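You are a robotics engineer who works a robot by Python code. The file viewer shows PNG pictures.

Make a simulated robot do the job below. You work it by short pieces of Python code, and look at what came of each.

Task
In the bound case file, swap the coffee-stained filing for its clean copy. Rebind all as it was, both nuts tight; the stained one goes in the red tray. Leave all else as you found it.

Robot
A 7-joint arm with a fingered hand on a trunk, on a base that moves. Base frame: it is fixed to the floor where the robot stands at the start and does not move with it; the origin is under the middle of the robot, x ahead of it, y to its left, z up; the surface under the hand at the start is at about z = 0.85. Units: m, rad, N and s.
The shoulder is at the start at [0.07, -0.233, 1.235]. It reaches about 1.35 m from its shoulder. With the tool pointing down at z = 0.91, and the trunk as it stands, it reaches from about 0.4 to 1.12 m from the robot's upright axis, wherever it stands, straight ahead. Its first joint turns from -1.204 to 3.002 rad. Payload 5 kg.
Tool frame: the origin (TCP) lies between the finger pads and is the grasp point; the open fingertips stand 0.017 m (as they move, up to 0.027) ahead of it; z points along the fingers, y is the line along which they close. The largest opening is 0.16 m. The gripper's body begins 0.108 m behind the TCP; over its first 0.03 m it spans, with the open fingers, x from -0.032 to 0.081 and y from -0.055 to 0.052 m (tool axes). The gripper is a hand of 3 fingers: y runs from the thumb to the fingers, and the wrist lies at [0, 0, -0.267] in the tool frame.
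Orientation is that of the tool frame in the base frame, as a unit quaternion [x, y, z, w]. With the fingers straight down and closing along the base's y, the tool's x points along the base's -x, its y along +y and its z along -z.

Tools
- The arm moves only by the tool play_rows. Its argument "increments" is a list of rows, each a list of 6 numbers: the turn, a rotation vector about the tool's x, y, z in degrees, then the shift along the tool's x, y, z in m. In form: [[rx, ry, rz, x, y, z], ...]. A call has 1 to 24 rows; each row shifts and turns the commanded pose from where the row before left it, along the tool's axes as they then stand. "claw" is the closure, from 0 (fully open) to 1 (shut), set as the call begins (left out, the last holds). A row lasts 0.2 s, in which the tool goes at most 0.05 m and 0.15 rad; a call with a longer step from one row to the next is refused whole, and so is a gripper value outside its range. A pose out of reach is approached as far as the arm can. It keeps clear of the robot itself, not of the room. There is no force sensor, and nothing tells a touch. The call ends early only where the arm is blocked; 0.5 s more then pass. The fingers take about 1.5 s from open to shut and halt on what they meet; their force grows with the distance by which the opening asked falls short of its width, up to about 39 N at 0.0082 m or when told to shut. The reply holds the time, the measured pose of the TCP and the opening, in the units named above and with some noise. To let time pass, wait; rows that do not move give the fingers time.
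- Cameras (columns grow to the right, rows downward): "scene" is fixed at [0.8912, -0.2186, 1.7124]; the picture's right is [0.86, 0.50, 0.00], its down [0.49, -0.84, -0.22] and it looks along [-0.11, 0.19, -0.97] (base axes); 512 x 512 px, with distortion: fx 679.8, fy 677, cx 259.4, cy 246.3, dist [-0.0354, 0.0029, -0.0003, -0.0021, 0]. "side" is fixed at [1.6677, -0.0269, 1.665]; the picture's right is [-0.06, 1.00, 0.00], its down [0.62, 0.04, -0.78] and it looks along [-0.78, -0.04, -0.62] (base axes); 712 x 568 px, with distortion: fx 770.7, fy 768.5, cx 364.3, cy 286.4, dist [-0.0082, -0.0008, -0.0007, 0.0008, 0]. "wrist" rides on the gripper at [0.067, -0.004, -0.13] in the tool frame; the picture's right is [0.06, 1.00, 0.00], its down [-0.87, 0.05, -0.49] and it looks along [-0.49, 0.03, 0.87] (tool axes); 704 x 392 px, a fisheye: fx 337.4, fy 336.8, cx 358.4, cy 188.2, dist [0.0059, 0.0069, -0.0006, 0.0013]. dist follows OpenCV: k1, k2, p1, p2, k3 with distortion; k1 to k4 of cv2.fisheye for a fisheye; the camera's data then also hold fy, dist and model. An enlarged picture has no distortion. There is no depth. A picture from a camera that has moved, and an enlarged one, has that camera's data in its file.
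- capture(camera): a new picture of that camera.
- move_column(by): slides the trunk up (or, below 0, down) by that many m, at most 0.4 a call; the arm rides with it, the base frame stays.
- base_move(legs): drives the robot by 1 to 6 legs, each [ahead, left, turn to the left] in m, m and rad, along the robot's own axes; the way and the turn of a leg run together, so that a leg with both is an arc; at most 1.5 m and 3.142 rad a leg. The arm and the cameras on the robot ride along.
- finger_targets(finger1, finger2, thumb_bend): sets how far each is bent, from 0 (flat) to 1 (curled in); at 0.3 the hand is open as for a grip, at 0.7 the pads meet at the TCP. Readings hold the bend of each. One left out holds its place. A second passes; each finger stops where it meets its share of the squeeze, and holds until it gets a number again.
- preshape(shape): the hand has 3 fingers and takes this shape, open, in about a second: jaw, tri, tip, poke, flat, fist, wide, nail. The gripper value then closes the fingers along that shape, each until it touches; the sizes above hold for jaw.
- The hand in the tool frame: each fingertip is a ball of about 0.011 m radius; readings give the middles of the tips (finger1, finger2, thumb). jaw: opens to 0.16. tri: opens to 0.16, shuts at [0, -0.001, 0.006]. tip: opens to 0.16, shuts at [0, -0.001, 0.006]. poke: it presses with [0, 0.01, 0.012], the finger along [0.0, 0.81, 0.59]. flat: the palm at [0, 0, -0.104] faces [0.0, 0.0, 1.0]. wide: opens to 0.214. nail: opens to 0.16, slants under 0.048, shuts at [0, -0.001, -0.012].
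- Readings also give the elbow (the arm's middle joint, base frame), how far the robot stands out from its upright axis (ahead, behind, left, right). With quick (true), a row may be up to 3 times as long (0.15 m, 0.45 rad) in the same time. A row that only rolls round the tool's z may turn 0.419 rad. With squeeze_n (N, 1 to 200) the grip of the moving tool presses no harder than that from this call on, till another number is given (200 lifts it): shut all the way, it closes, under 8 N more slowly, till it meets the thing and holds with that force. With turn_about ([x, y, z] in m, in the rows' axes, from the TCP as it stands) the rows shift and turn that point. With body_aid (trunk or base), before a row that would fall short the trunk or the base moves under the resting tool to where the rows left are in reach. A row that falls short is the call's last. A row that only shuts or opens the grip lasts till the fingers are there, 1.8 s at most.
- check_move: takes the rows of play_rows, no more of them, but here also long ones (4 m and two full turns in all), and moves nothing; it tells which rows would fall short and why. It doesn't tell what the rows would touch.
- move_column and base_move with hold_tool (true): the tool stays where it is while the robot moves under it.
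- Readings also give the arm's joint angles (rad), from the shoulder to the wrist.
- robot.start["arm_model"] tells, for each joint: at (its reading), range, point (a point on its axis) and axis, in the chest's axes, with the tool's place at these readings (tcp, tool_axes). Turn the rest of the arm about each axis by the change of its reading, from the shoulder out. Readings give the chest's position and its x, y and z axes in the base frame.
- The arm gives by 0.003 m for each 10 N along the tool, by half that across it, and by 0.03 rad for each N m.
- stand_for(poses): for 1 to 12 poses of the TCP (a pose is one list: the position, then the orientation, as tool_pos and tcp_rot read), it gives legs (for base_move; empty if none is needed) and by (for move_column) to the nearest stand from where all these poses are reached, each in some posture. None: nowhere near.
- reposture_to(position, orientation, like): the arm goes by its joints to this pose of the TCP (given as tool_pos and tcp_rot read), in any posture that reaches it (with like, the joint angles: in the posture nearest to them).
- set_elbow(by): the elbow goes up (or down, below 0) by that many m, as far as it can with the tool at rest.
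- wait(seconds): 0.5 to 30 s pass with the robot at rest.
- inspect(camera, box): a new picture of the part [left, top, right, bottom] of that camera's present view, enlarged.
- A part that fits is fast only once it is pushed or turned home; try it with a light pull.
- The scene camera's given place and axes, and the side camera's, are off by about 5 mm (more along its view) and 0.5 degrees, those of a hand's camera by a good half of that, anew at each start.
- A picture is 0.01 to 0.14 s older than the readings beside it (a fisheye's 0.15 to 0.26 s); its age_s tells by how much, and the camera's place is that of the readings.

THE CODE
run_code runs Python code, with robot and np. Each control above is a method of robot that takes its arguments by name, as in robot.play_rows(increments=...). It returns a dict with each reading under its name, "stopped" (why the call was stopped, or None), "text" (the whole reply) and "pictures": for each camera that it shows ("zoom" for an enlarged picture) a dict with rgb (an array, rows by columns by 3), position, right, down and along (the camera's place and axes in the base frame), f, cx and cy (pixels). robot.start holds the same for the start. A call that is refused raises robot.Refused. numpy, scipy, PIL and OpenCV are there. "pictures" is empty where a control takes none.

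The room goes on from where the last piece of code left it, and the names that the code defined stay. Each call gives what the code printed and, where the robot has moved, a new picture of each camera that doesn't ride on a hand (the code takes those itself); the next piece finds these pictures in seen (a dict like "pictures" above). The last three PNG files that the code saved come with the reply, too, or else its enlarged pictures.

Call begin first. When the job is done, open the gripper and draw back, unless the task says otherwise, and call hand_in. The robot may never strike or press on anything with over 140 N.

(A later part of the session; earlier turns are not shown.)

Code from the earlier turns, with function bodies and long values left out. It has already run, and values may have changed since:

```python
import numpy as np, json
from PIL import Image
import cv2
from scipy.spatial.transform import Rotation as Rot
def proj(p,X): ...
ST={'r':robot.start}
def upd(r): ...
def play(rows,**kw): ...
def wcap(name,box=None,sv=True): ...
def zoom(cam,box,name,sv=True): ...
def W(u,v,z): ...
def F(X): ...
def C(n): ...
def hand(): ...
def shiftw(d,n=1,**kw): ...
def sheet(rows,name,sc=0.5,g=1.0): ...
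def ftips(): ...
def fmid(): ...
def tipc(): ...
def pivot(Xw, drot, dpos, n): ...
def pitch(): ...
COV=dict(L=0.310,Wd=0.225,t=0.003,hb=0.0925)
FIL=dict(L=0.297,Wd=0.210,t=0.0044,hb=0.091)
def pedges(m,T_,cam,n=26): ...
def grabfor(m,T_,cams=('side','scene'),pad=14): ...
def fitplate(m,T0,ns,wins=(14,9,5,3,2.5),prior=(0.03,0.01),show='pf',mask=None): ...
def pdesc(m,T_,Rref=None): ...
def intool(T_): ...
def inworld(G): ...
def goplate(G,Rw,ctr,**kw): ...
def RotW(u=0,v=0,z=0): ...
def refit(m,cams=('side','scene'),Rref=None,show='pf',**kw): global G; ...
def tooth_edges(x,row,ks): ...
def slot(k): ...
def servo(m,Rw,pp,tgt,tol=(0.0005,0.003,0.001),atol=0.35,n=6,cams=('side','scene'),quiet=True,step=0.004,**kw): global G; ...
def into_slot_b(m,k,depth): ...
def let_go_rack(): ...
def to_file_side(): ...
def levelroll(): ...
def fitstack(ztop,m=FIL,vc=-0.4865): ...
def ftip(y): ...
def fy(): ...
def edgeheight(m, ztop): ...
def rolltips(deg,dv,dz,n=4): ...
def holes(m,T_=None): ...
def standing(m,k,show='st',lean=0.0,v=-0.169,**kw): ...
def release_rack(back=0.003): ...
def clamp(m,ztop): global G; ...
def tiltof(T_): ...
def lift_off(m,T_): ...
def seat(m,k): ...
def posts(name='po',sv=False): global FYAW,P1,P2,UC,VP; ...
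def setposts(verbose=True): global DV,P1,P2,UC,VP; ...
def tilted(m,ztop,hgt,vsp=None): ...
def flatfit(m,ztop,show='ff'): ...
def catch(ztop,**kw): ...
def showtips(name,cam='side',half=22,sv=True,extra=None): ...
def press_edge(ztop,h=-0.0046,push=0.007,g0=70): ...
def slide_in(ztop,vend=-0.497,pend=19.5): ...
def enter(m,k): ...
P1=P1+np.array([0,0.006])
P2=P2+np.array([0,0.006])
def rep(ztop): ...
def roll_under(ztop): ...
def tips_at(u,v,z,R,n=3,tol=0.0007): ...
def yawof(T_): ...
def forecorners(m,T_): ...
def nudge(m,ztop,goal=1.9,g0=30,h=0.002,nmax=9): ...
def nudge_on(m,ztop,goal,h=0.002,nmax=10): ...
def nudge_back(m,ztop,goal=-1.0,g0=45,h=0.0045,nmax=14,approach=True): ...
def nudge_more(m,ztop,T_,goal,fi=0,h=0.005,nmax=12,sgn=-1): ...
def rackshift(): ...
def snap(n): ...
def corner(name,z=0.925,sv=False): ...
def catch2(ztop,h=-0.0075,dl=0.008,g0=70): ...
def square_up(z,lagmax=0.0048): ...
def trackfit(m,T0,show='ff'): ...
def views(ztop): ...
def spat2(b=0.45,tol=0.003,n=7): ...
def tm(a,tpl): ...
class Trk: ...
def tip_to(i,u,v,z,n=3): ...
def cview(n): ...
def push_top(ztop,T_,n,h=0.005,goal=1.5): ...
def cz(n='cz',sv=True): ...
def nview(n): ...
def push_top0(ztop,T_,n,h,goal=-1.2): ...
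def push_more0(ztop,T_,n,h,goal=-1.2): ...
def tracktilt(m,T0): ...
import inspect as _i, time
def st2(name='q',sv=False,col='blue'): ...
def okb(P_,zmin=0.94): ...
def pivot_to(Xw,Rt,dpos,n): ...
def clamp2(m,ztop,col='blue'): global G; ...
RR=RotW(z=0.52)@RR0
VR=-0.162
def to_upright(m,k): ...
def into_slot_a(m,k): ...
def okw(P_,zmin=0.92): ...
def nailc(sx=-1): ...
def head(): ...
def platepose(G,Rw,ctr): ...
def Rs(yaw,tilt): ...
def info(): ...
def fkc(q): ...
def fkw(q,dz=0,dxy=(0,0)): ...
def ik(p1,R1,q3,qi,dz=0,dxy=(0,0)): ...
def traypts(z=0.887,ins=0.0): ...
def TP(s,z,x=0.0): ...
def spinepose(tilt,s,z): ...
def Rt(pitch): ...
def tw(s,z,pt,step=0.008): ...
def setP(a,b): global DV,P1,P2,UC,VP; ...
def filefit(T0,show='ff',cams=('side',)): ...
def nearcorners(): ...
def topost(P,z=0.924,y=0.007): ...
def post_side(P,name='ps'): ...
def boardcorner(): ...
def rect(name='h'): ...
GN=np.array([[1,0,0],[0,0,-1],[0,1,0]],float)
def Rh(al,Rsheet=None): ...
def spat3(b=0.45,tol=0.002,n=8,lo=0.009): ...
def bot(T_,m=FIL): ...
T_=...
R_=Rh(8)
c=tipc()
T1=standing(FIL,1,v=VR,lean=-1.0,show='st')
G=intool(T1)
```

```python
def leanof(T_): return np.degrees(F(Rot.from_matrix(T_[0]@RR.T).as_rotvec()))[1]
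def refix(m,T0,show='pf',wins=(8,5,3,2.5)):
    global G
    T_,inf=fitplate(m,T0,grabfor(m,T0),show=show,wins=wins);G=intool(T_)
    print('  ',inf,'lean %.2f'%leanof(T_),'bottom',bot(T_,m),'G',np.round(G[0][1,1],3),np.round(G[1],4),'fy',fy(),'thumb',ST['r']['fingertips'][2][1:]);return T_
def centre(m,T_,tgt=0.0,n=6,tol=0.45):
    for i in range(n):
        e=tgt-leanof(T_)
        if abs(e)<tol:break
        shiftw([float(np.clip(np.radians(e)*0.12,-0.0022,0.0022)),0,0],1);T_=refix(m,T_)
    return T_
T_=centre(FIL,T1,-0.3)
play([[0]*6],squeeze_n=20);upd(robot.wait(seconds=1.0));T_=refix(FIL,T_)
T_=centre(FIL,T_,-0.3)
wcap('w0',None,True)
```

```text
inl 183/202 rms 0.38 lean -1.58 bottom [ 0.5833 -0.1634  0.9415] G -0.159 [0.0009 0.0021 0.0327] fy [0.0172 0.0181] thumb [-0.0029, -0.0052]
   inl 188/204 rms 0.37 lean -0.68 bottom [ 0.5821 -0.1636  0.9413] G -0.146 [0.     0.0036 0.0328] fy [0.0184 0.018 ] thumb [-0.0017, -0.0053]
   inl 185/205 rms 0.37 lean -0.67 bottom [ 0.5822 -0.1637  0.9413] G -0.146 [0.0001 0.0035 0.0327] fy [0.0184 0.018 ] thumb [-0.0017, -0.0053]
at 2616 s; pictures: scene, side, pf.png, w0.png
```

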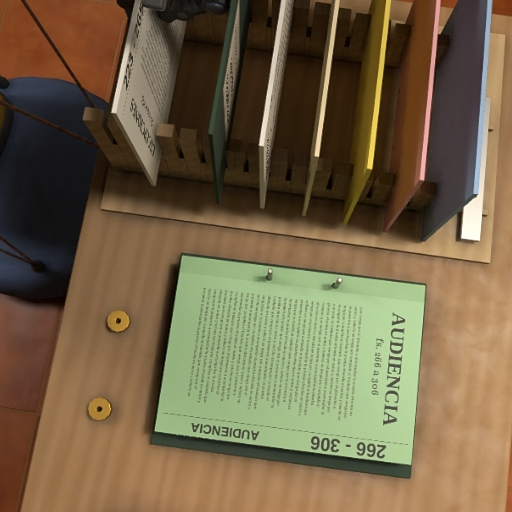

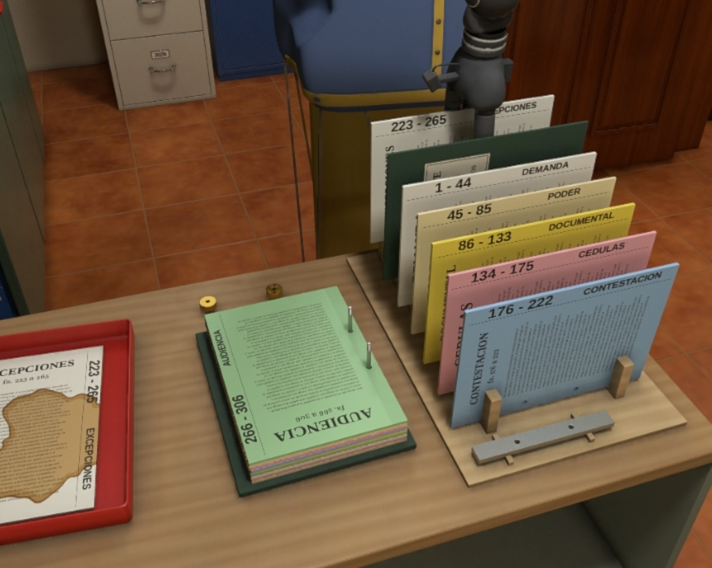

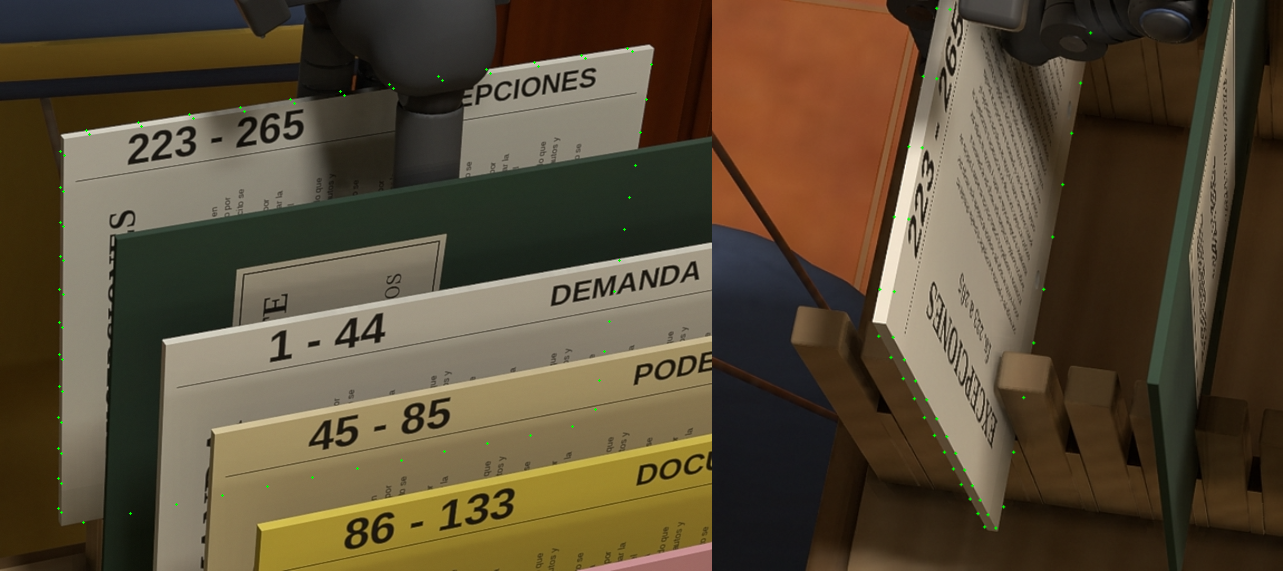

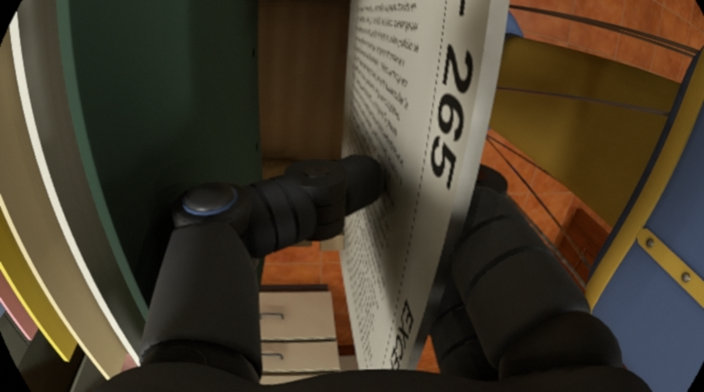

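```python
play([[0]*6],squeeze_n=22)
upd(robot.finger_targets(thumb_bend=1.0));upd(robot.wait(seconds=1.0));T_=refix(FIL,T_)
T_=centre(FIL,T_,-0.3)
z0=bot(T_)[2];shiftw([0,0,0.005],3)
T_=refix(FIL,(T_[0],T_[1]+W(0,0,0.0025)));print('rose',bot(T_)[2]-z0)
T4=standing(COV,4,v=VR,lean=2.0,show=None)
wcap('w0',None,True)
```

```text
inl 189/205 rms 0.39 lean -0.71 bottom [ 0.5823 -0.1636  0.9414] G -0.141 [0.0008 0.0041 0.0338] fy [0.0194 0.0196] thumb [0.0001, -0.0043]
   inl 189/200 rms 0.40 lean -0.79 bottom [ 0.5822 -0.1642  0.9452] G -0.141 [0.0014 0.0052 0.0341] fy [0.0198 0.0196] thumb [0.0001, -0.0043]
rose 0.0037698430771340163
4 inl 174/212 rms 0.47 ctr [ 0.6633 -0.1624  1.0382] rot(u,v,z) [-0.05  2.11 -0.22] holes [ 0.6599 -0.1625  0.9458] top [ 0.6674 -0.1623  1.1507] bottom [ 0.6591 -0.1625  0.9258] slot u 0.6585
at 2620 s; pictures: scene, side, pf.png, w0.png
```

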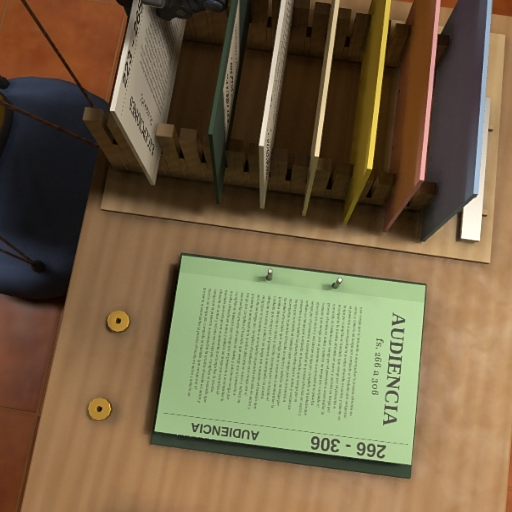

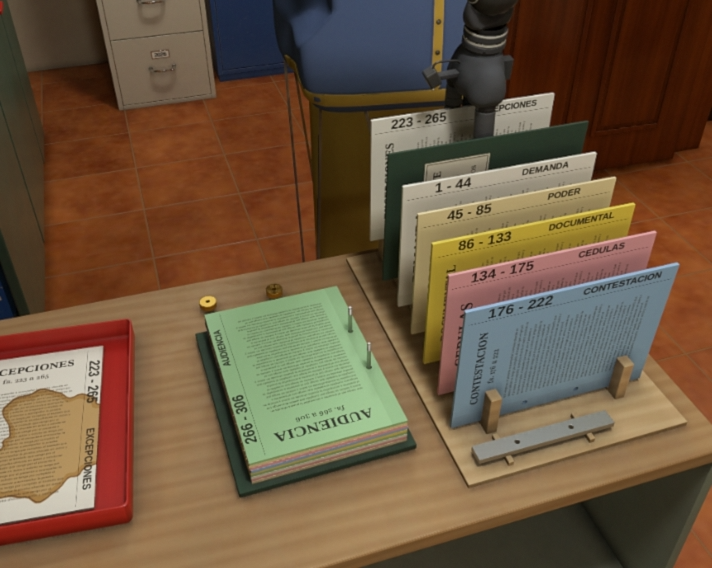

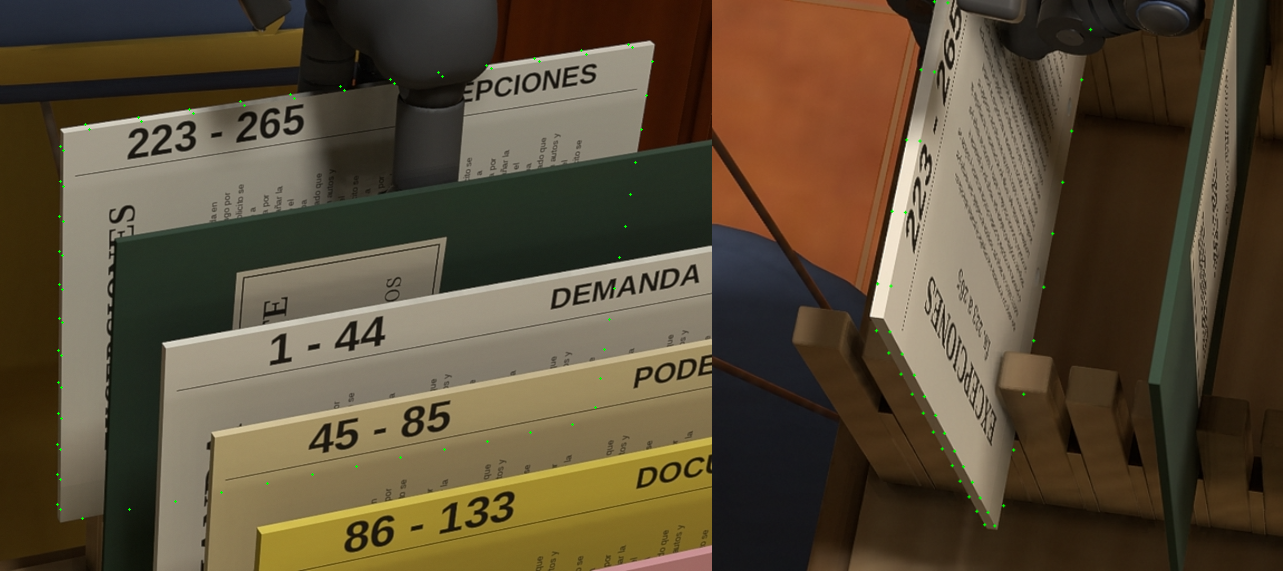

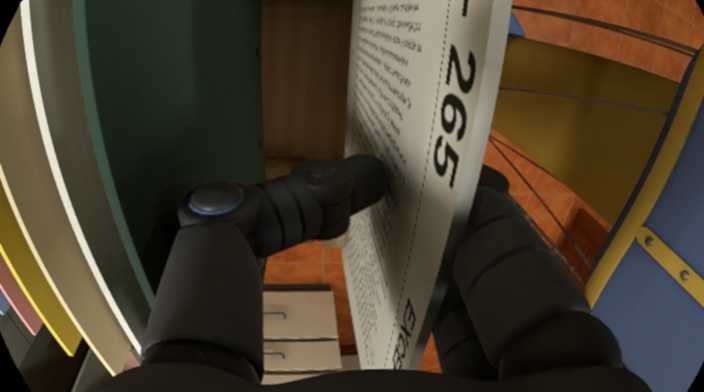

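```python
def coverz():
    s=slot(4);R=RotW(v=2.0)@RR;T0=(R,W(s['u'],VR,s['zb']+CZ[0])-R@np.array([0,COV['Wd']/2,-COV['t']/2]))
    T_,inf=fitplate(COV,T0,grabfor(COV,T0),show=None,wins=(8,5,3,2.5));z=F(T_[1]+T_[0]@[0,-COV['Wd']/2,0]);CZ[0]=max(0,z[2]-1.1483);print('   cover top',z,'lean %.2f'%leanof(T_),inf);return z[2]
CZ=[0.002]
pivot(bot(T_),(0,-0.7,0),(0,0,0),2);T_=refix(FIL,inworld(G));coverz()
for i in range(4):
    shiftw([-0.0002,0,0.006],3);T_=refix(FIL,inworld(G));zc=coverz()
    if zc>1.157:break
wcap('w0',None,True)
```

```text
inl 191/200 rms 0.34 lean -1.84 bottom [ 0.5834 -0.164   0.9454] G -0.147 [0.0011 0.0049 0.0347] fy [0.0189 0.0196] thumb [0.0001, -0.0043]
   cover top [ 0.667  -0.1618  1.1498] lean 2.01 inl 166/215 rms 0.49
   inl 199/217 rms 0.39 lean -1.73 bottom [ 0.5836 -0.1644  0.9529] G -0.146 [0.0015 0.0033 0.0332] fy [0.0189 0.0196] thumb [0.0001, -0.0043]
   cover top [ 0.667  -0.1625  1.1483] lean 2.07 inl 173/220 rms 0.52
   inl 185/206 rms 0.40 lean -1.87 bottom [ 0.583  -0.1645  0.957 ] G -0.148 [0.0011 0.0042 0.0331] fy [0.0189 0.0196] thumb [0.0001, -0.0043]
   cover top [ 0.6669 -0.1622  1.1482] lean 2.06 inl 176/215 rms 0.47
   inl 192/205 rms 0.40 lean -1.82 bottom [ 0.5828 -0.1647  0.9633] G -0.147 [0.0022 0.0031 0.0336] fy [0.0189 0.0196] thumb [0.0001, -0.0043]
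   cover top [ 0.6669 -0.1622  1.1483] lean 2.07 inl 171/215 rms 0.46
   inl 121/183 rms 0.43 lean -0.30 bottom [ 0.583  -0.1644  0.9718] G -0.122 [0.0022 0.0031 0.0302] fy [0.0189 0.0196] thumb [0.0001, -0.0043]
   cover top [ 0.6669 -0.1622  1.1482] lean 2.06 inl 166/216 rms 0.45
at 2626 s; pictures: scene, side, pf.png, w0.png
```

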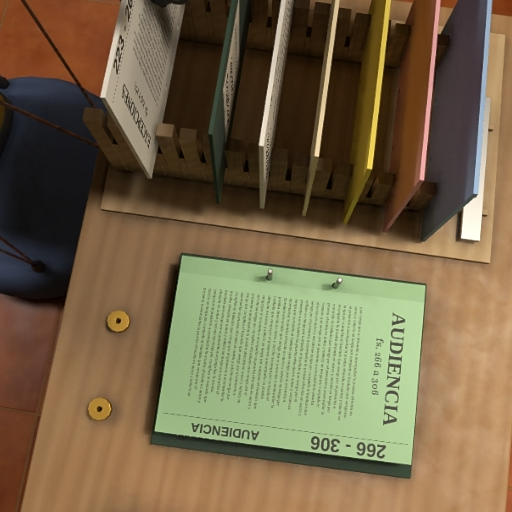

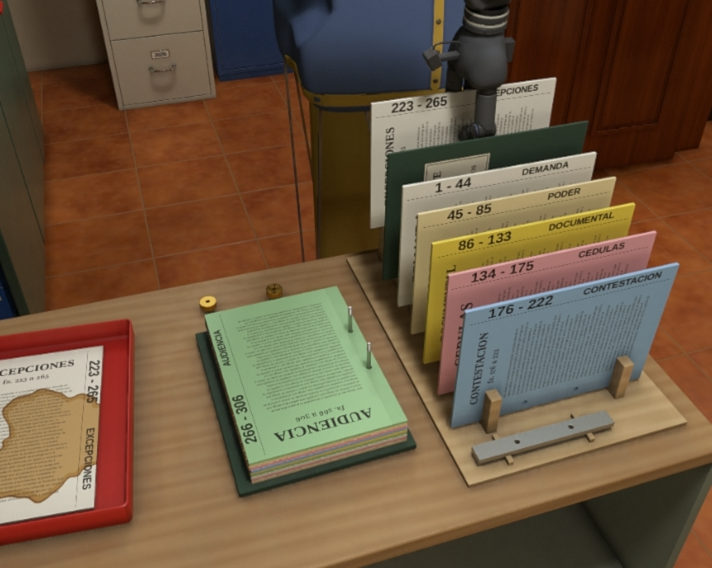

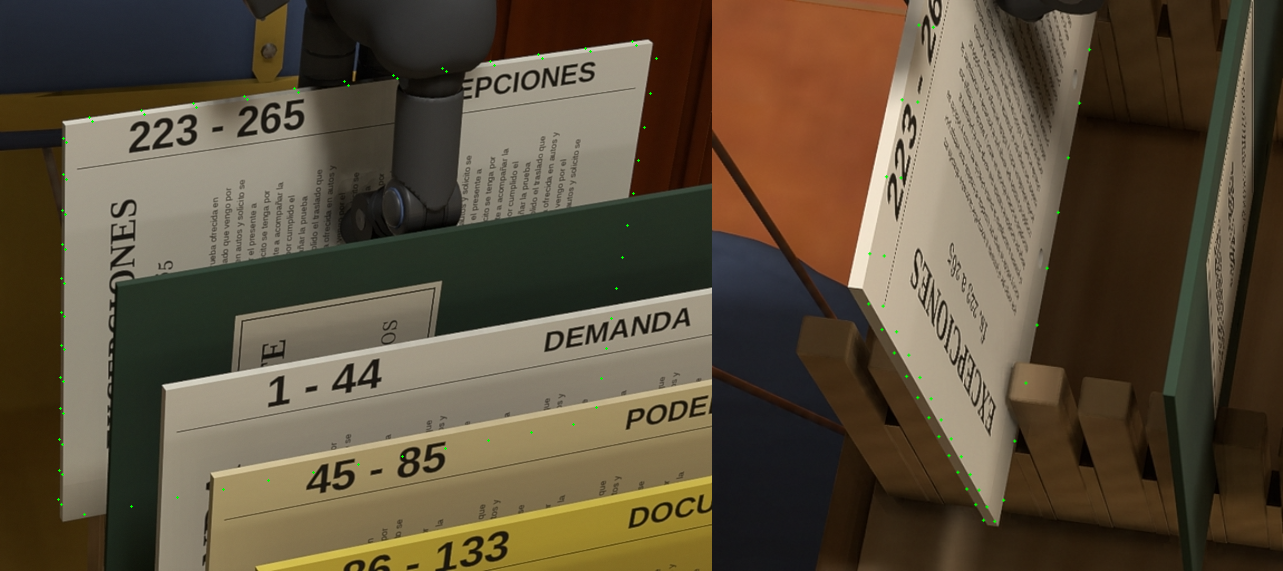

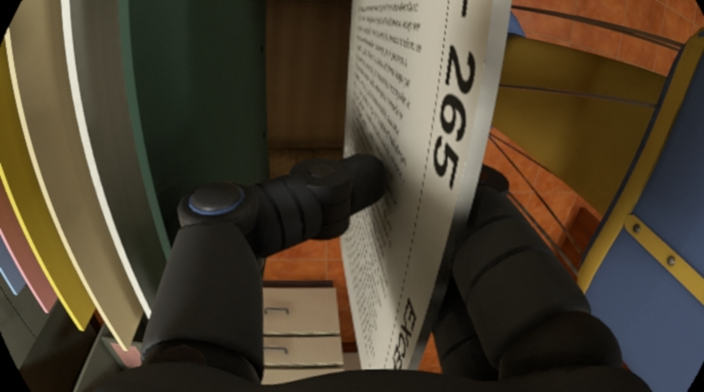

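```python
G=(Rot.from_euler('x',np.arcsin(0.147)*0).as_matrix()@G[0],G[1])
T0=(RotW(v=-1.8)@RR,inworld(G)[1]+W(-0.003,0,-0.002));T_=refix(FIL,T0)
for i in range(3):
    shiftw([0.0003,0,0.012],4);T_=refix(FIL,inworld(G))
shiftw([0,0,0.028],5);T_=refix(FIL,inworld(G))
print(bot(T_))
play([[0]*6],squeeze_n=28)
upd(robot.finger_targets(thumb_bend=1.0));upd(robot.wait(seconds=1.0));hand()
T_=refix(FIL,inworld(G),wins=(14,9,5,3,2.5))
wcap('w0',None,True)
```

```text
inl 190/206 rms 0.40 lean -1.68 bottom [ 0.5825 -0.1641  0.9692] G -0.146 [0.0015 0.0058 0.0332] fy [0.0189 0.0196] thumb [0.0001, -0.0043]
   inl 189/211 rms 0.37 lean -1.33 bottom [ 0.5823 -0.1641  0.9832] G -0.141 [0.0018 0.0047 0.0325] fy [0.0189 0.0196] thumb [0.0001, -0.0043]
   inl 188/204 rms 0.38 lean -1.41 bottom [ 0.5818 -0.1642  0.9941] G -0.141 [0.0007 0.0054 0.0344] fy [0.0202 0.0196] thumb [0.0001, -0.0043]
   inl 185/206 rms 0.40 lean -1.19 bottom [ 0.5814 -0.1644  1.0053] G -0.138 [0.0003 0.004  0.0341] fy [0.0202 0.0196] thumb [0.0001, -0.0043]
   inl 122/154 rms 0.34 lean 0.90 bottom [ 0.5765 -0.1614  1.036 ] G -0.113 [-0.0024  0.0048  0.0334] fy [0.0202 0.0223] thumb [0.0012, -0.0033]
[ 0.5765 -0.1614  1.036 ]
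fingers gap 0.021 bend [0.57, 0.57, 0.82] tips [[0.0151, 0.025, 0.02], [-0.0146, 0.026, 0.0204], [-0.0007, 0.0051, -0.0072]]
   inl 105/141 rms 0.42 lean 2.17 bottom [ 0.5749 -0.1637  1.0349] G -0.091 [-0.0016  0.0041  0.0346] fy [0.025 0.026] thumb [0.0051, -0.0072]
at 2636 s; pictures: scene, side, pf.png, w0.png
```

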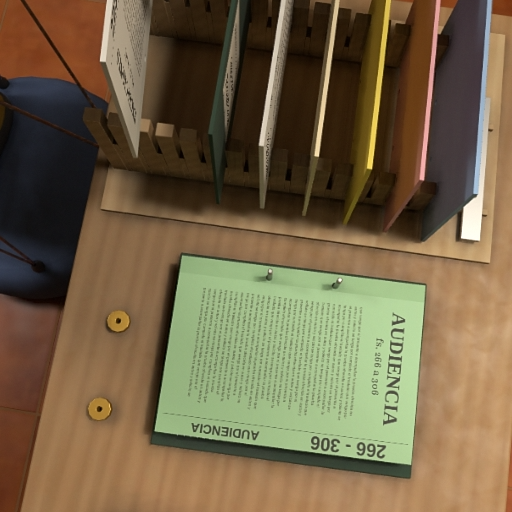

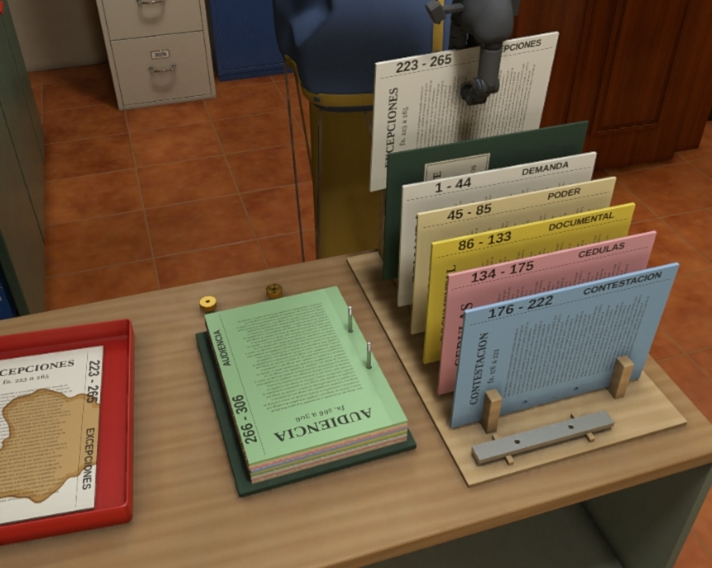

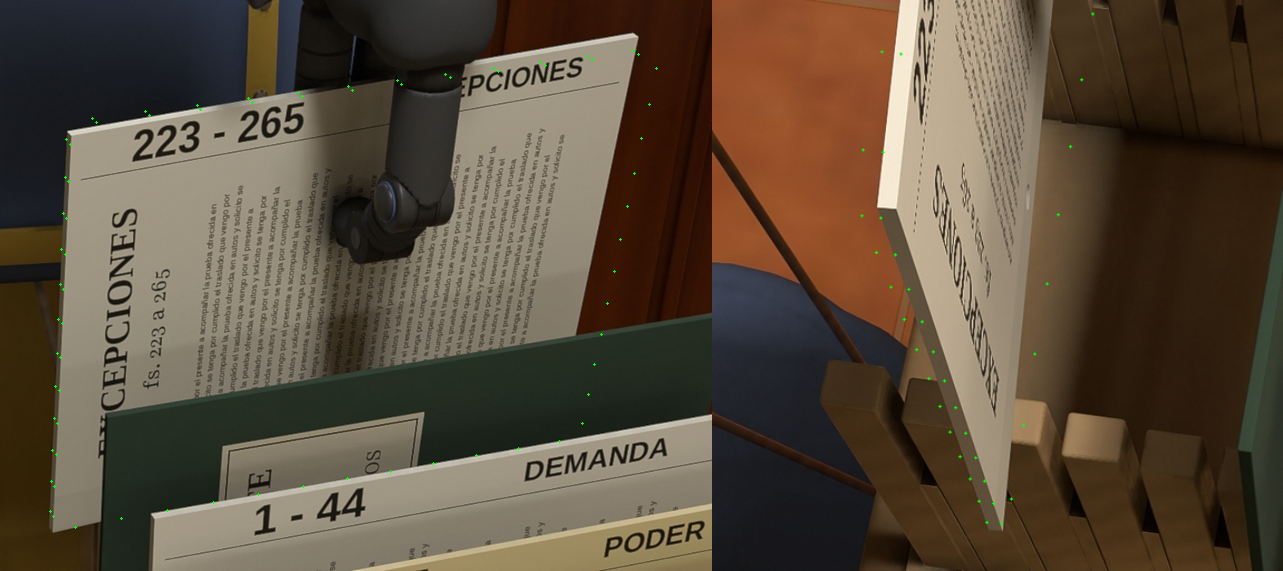

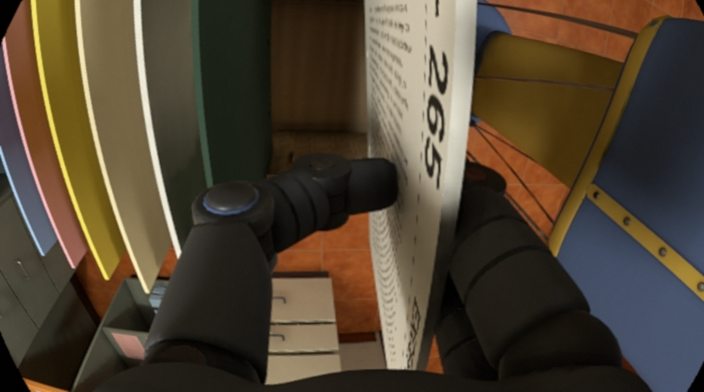

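```python
def robust(m,angs=(-6,-3,0,3,6),dys=(0,0.005),show='pf',Rref=None,cams=('side','scene')):
    global G
    ns=grabfor(m,inworld(G),cams,pad=24);best=None;piv=np.array([0,0.012,0.0])
    for a in angs:
        for dy in dys:
            Rx=Rot.from_euler('x',a,degrees=True).as_matrix();G0=(Rx@G[0],Rx@(G[1]-piv)+piv+[0,dy,0])
            T_,inf=fitplate(m,inworld(G0),ns,show=None,wins=(9,5,3,2.5));k=int(inf.split()[1].split('/')[0])
            if best is None or k>best[0]:best=(k,T_)
    T_,inf=fitplate(m,best[1],ns,show=show,wins=(4,3,2.5));G=intool(T_);print(inf,pdesc(m,T_,Rref),'G',np.round(G[0][1,1],3),np.round(G[1],4));return T_
T_=robust(FIL,Rref=RR)
```

```text
inl 106/147 rms 0.40 ctr [ 0.5775 -0.1615  1.1392] rot(u,v,z) [-1.37  1.95  2.1 ] holes [ 0.5745 -0.1637  1.0483] G -0.095 [-0.0016  0.0052  0.0353]
at 2636 s; pictures: pf.png
```

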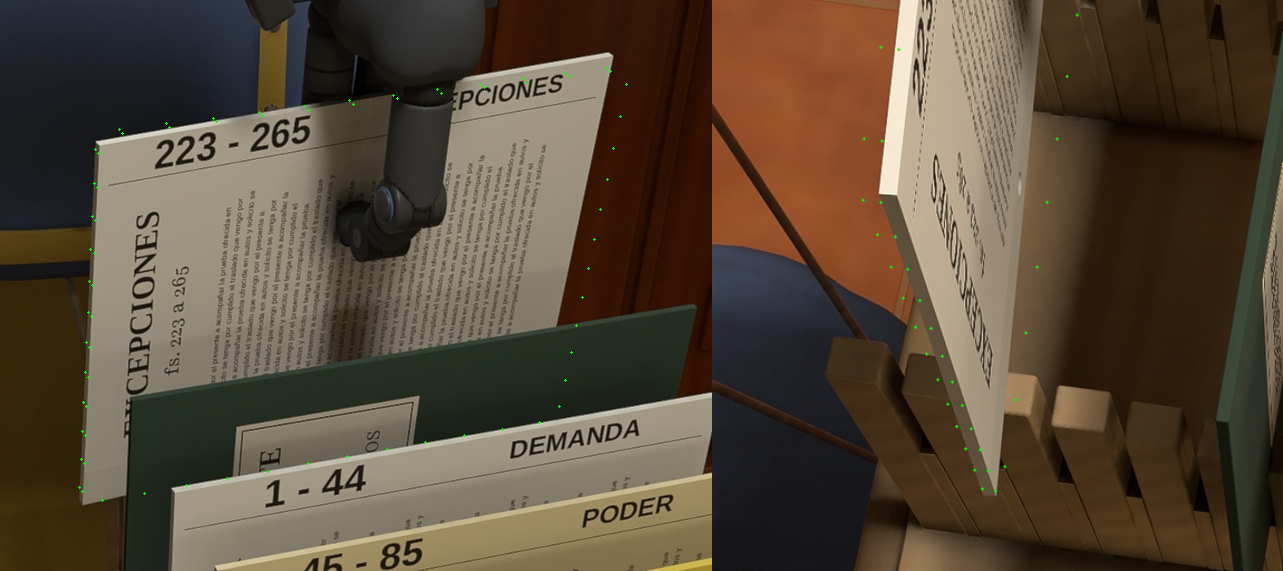

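```python
def robust(m,angs=(-4,0,4),rolls=(-6,-3,0,3,6),dys=(0,0.005),show='pf',Rref=None,cams=('side','scene')):
    global G
    ns=grabfor(m,inworld(G),cams,pad=24);best=None;piv=np.array([0,0.012,0.0])
    for a in angs:
      for ro in rolls:
        for dy in dys:
            Rx=Rot.from_euler('xz',[a,ro],degrees=True).as_matrix();G0=(Rx@G[0],Rx@(G[1]-piv)+piv+[0,dy,0])
            T_,inf=fitplate(m,inworld(G0),ns,show=None,wins=(9,5,2.5));k=int(inf.split()[1].split('/')[0])
            if best is None or k>best[0]:best=(k,T_)
    T_,inf=fitplate(m,best[1],ns,show=show,wins=(4,3,2.5));G=intool(T_);print(inf,pdesc(m,T_,Rref),'G',np.round(np.degrees(Rot.from_matrix(G[0]@GN.T).as_rotvec()),1),np.round(G[1],4));return T_
t0=time.time();T_=robust(FIL,Rref=RR);print(time.time()-t0);hand()
```

```text
inl 191/205 rms 0.33 ctr [ 0.5709 -0.1629  1.14  ] rot(u,v,z) [-0.54  3.88  5.61] holes [ 0.5648 -0.1641  1.0492] G [ 3.5  0.7 -5.5] [-0.0002  0.012   0.0353]
59.343762159347534
fingers gap 0.021 bend [0.57, 0.57, 0.82] tips [[0.0151, 0.025, 0.02], [-0.0146, 0.026, 0.0204], [-0.0007, 0.0051, -0.0072]]
at 2636 s; pictures: pf.png
```

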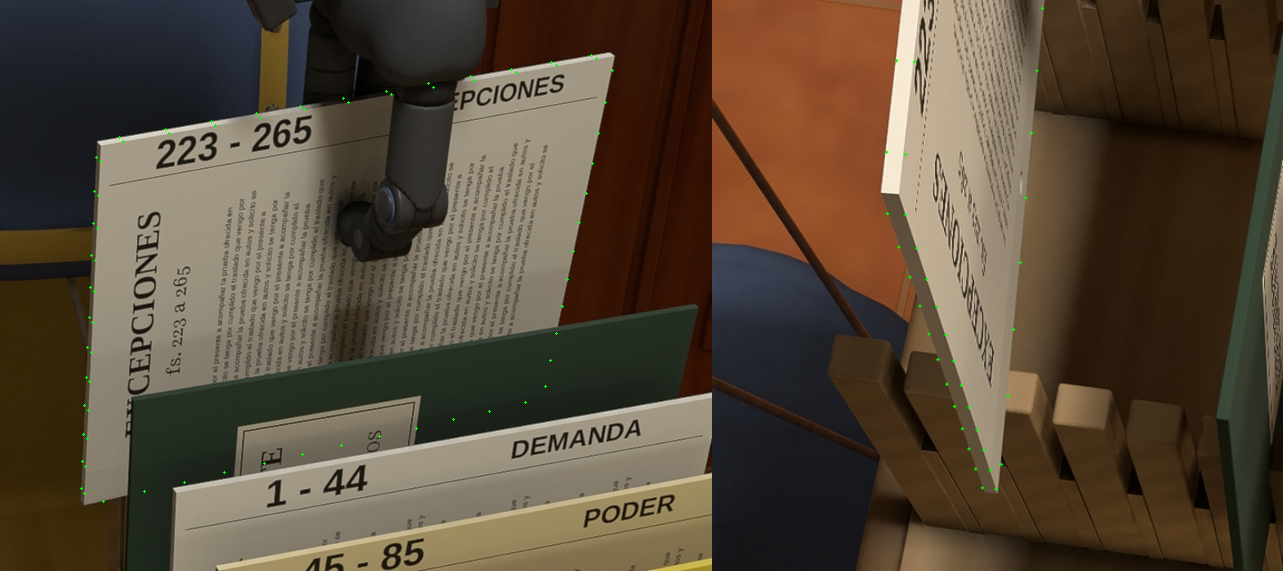

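```python
def fyaw(): return np.degrees(np.arctan2(P2[1]-P1[1],P2[0]-P1[0]))
def holepose(m,tilt,z,dv=0.0,du=0.0):
    Rw=Rs(fyaw(),tilt);return Rw,F(W(UC+du,VP+dv,z)-Rw@np.array([0,m['hb'],-m['t']]))
def from_upright(m,u,zc=1.14):
    goplate(G,RR,(u,VR,zc),step=0.01,astep=0.04,verbose=False)
    goplate(G,RR,(u,-0.50,zc),step=0.025,verbose=False)
    goplate(G,Rs(0,90),(0.765,-0.52,1.13),step=0.02,astep=0.1,verbose=False)
    goplate(G,Rs(0,50),(0.7745,-0.52,1.09),step=0.02,astep=0.09,verbose=False)
    Rw,ctr=holepose(m,9,0.985,-0.005);goplate(G,Rw,ctr,step=0.02,astep=0.07);hand()
from_upright(FIL,0.583)
T_=refit(FIL);print(np.round(np.degrees(Rot.from_matrix(G[0]@GN.T).as_rotvec()),1),G[1],pitch())
```

```text
t 2651.2 at [ 0.7757 -0.5175  1.0253] err [ 0.8 -1.6 -2.5] deg [-0.16 -0.04  0.37] q [1.497, 1.114, -1.854, 1.574, -0.436, 1.208, -2.232] gap 0.022
fingers gap 0.022 bend [0.57, 0.56, 0.83] tips [[0.0148, 0.0256, 0.0201], [-0.015, 0.0266, 0.0199], [0.0008, 0.0057, -0.0071]]
inl 250/271 rms 0.31 ctr [ 0.7729 -0.4866  1.0055] rot(u,v,z) [-10.29   0.86   0.99] holes [ 0.7712 -0.3971  0.9892]
[ 2.1  0.4 -4.6] [-0.0007  0.0129  0.0345] 12.34
at 2651 s; pictures: scene, side, pf.png
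```

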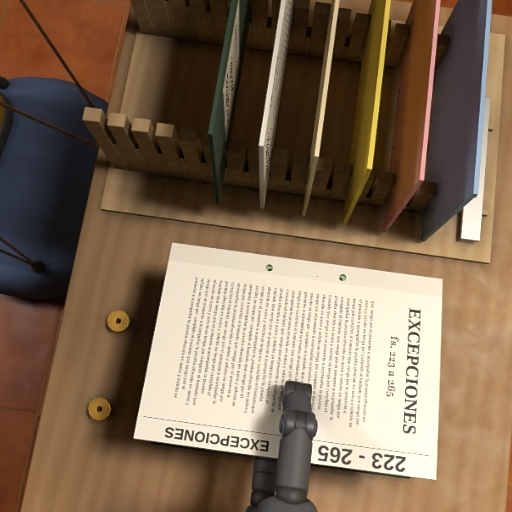

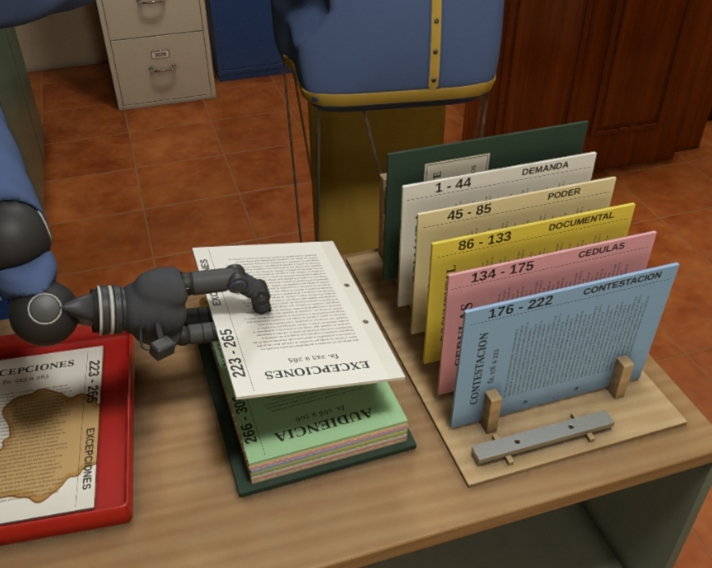

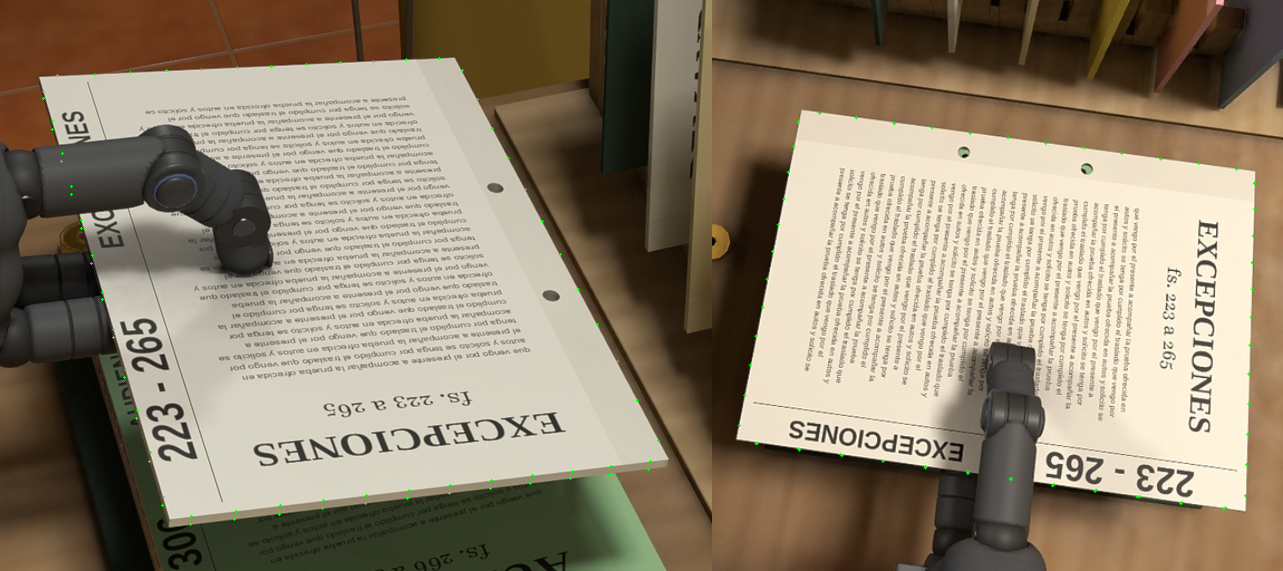

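```python
def hb_(m,T_): return F(T_[1]+T_[0]@[0,m['hb'],-m['t']])
def angs(T_): 
    a=np.degrees(F(Rot.from_matrix(T_[0]@Rs(fyaw(),0).T).as_rotvec()));return np.round([-a[0],a[1],a[2]],2)
def over_posts(m,tilt=7):
    pp=[0,m['hb'],-m['t']];Rw=Rs(fyaw(),tilt)
    servo(m,Rw,pp,(UC,VP,0.962),tol=(0.001,0.001,0.002),atol=0.4,n=4,step=0.006)
    T_,ok=servo(m,Rw,pp,(UC,VP,0.9545),tol=(0.0005,0.0005,0.0012),atol=0.35,n=6)
    return T_,ok
def holeview(name='hv'):
    o=[]
    for cam,base in (('scene','S0'),('side','D0')):
        c=proj(C(base),W(UC,VP,0.95))[0];h=50 if cam=='scene' else 36;zoom(cam,[c[0]-h*(1 if cam=='scene' else 1.25),c[1]-h,c[0]+h*(1 if cam=='scene' else 1.25),c[1]+h],name,False)
        a=np.asarray(C(name)['rgb']);o.append(cv2.resize(a,(int(a.shape[1]*512/a.shape[0]),512)))
    Image.fromarray(np.hstack(o)).save(name+'.png')
T_,ok=over_posts(FIL);holeview('hv0')
if ok:
    for i in range(2):
        shiftw([0,0,-0.005],3);T_=refit(FIL,wins=(8,5,3,2.5));print('  ',hb_(FIL,T_),angs(T_),np.round(G[0][1,1],3))
    holeview('hv1')
```

```text
servo 2 inl 250/271 rms 0.30 at [ 0.7722 -0.3932  0.9613] err [0.1 0.  0.7] rot [ 0.16  0.08 -0.01]
 servo 1 inl 252/271 rms 0.32 at [ 0.7723 -0.3931  0.9538] err [ 0.1 -0.   0.7] rot [ 0.1   0.2  -0.02]
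inl 250/271 rms 0.28 ctr [ 0.7732 -0.4827  0.9646] rot(u,v,z) [-7.14 -0.41  1.13] holes [ 0.7715 -0.3924  0.9532]
   [ 0.7715 -0.393   0.9489] [ 7.13 -0.48  0.02] -0.037
inl 251/272 rms 0.25 ctr [ 0.7742 -0.4825  0.9597] rot(u,v,z) [-7.23 -0.12  1.1 ] holes [ 0.7724 -0.3922  0.9482]
   [ 0.7725 -0.3928  0.9439] [ 7.23 -0.19  0.  ] -0.035
at 2658 s; pictures: scene, side, hv0.png, pf.png, hv1.png
```

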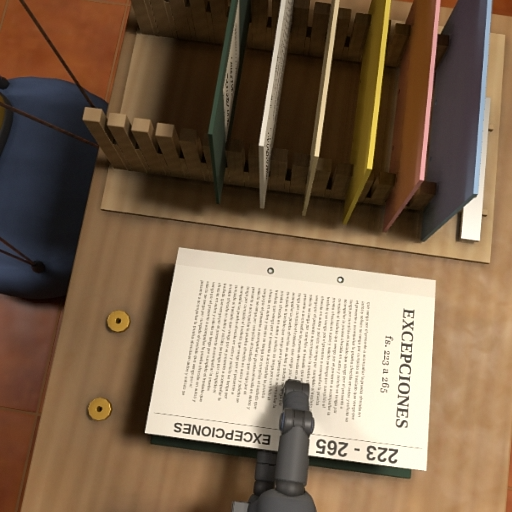

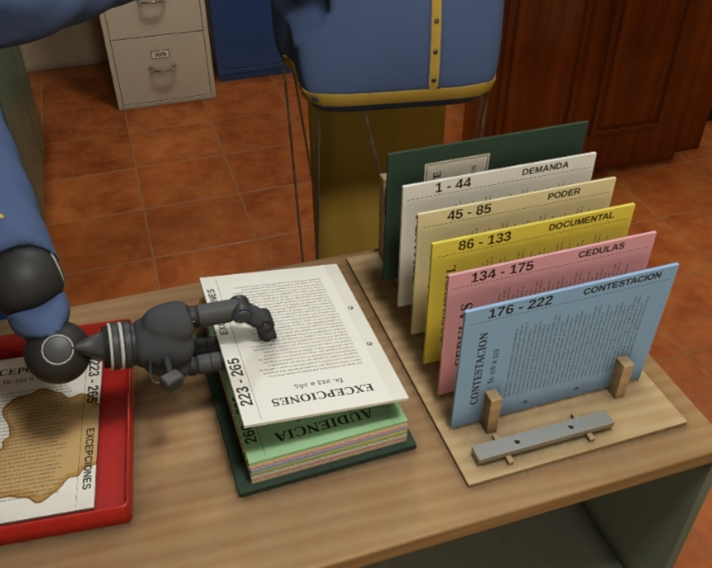

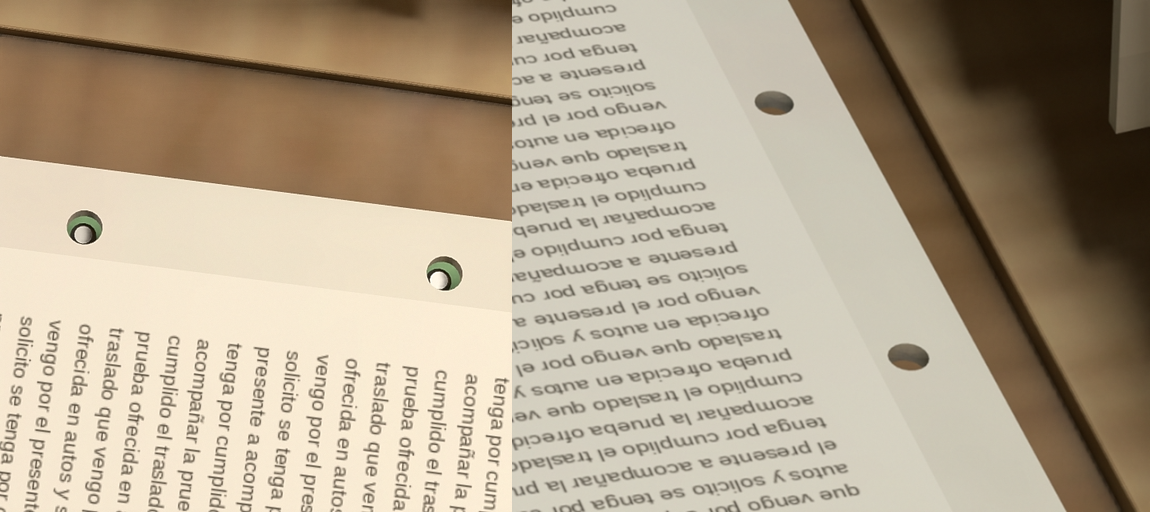

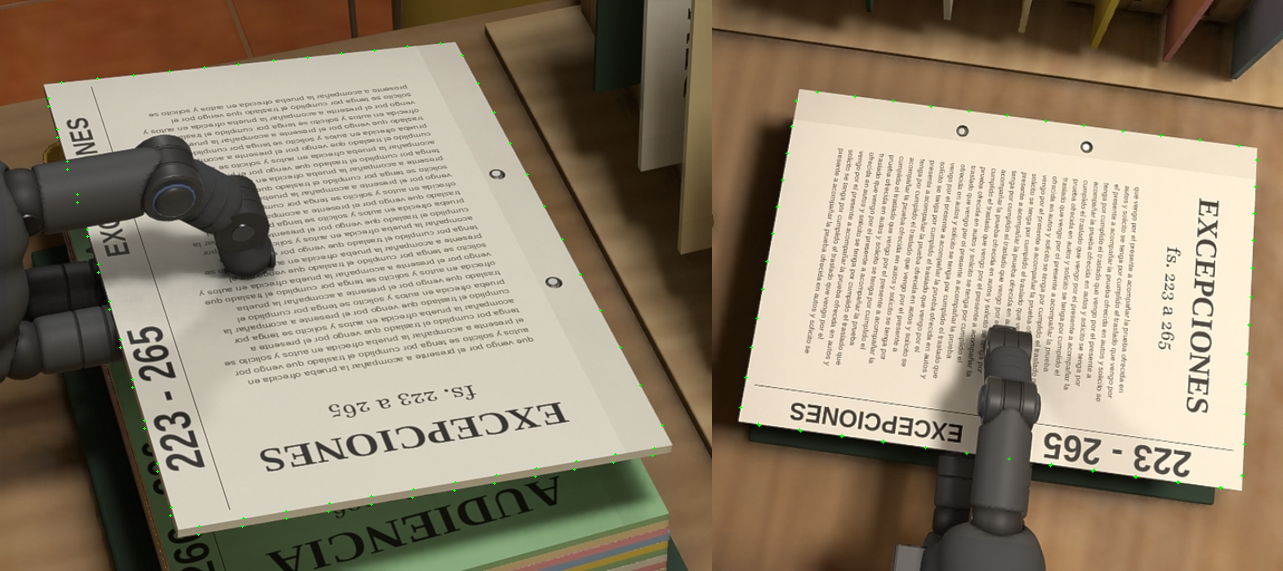

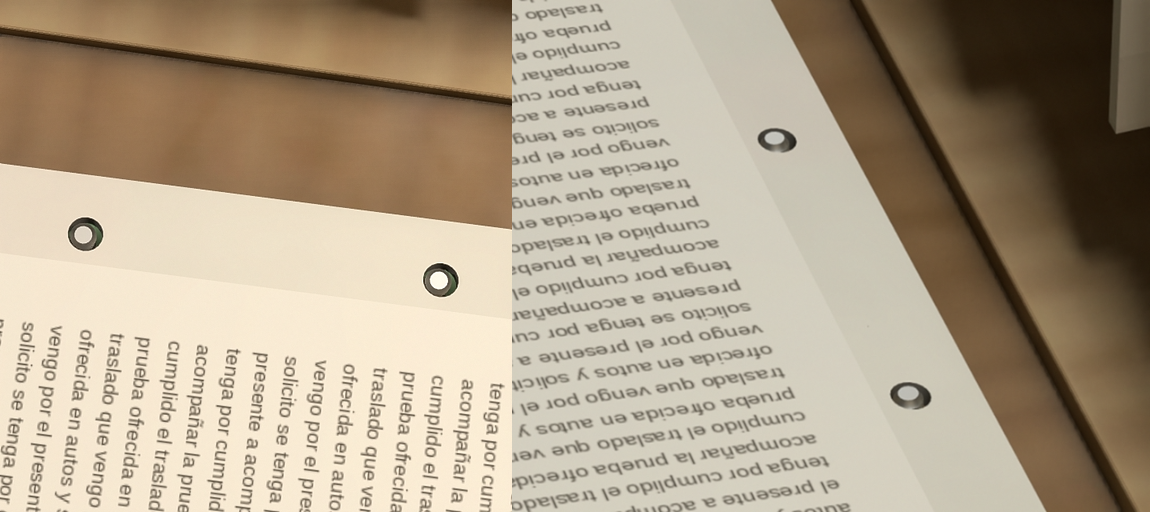

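```python
def lower_on(m,zn,T_):
    sp=m['Wd']/2-m['hb']
    for i in range(12):
        h=hb_(m,T_);a=angs(T_);zend=zn+sp*np.sin(np.radians(a[0]))+0.0006
        if h[2]<zend+0.0009:break
        dz=max(-0.009,zend-h[2]);ft=ftips()[:2];r=h[1]-ft[:,1].mean()
        dth=max(0.0,np.degrees((zn+0.0162-(ft[:,2].min()+dz))/r))
        if h[2]<0.942:dth=max(dth,min(1.0,9.5-a[0]))
        e=np.clip([UC-h[0],VP+0.0001-h[1]],-0.001,0.001)*0.6
        pivot(h,(-dth,0,0),(e[0],e[1],dz),4)
        T_,inf=fitplate(m,inworld(G),grabfor(m,inworld(G)),show='pf',wins=(9,5,3,2.5));setG(T_)
        print('  ',inf,hb_(m,T_),angs(T_),'G',np.round(G[0][1,1],3),np.round(G[1],4),'tips z',np.round(ftips()[:2,2],4),'pitch',pitch(),ST['r'].get('stopped'))
        if hb_(m,T_)[2]>h[2]+0.3*dz and dz<-0.004: raise RuntimeError('not sinking')
    return T_
def setG(T_):
    global G
    G=intool(T_)
T_=lower_on(FIL,0.9015,T_)
```

```text
inl 254/272 rms 0.29 [ 0.7716 -0.3936  0.9346] [7.33 0.03 0.05] G -0.033 [-0.0017  0.0139  0.0354] tips z [0.9401 0.9406] pitch 9.21 None
   inl 253/272 rms 0.28 [ 0.7728 -0.3936  0.9265] [ 8.05 -0.03  0.07] G -0.036 [-0.0016  0.0141  0.0339] tips z [0.9334 0.9339] pitch 10.12 None
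   inl 254/271 rms 0.30 [ 0.7718 -0.3927  0.9165] [9.26 0.16 0.05] G -0.032 [-0.0016  0.0137  0.0339] tips z [0.925  0.9256] pitch 11.04 None
   inl 255/272 rms 0.29 [ 0.7724 -0.3925  0.9076] [10.13  0.11  0.07] G -0.035 [-0.0012  0.0132  0.0352] tips z [0.9176 0.9181] pitch 12.08 None
   inl 256/272 rms 0.29 [ 0.7727 -0.3936  0.905 ] [11.39 -0.47  0.11] G -0.037 [-0.0012  0.0131  0.0352] tips z [0.9174 0.9179] pitch 13.46 None
at 2667 s; pictures: scene, side, pf.png
```

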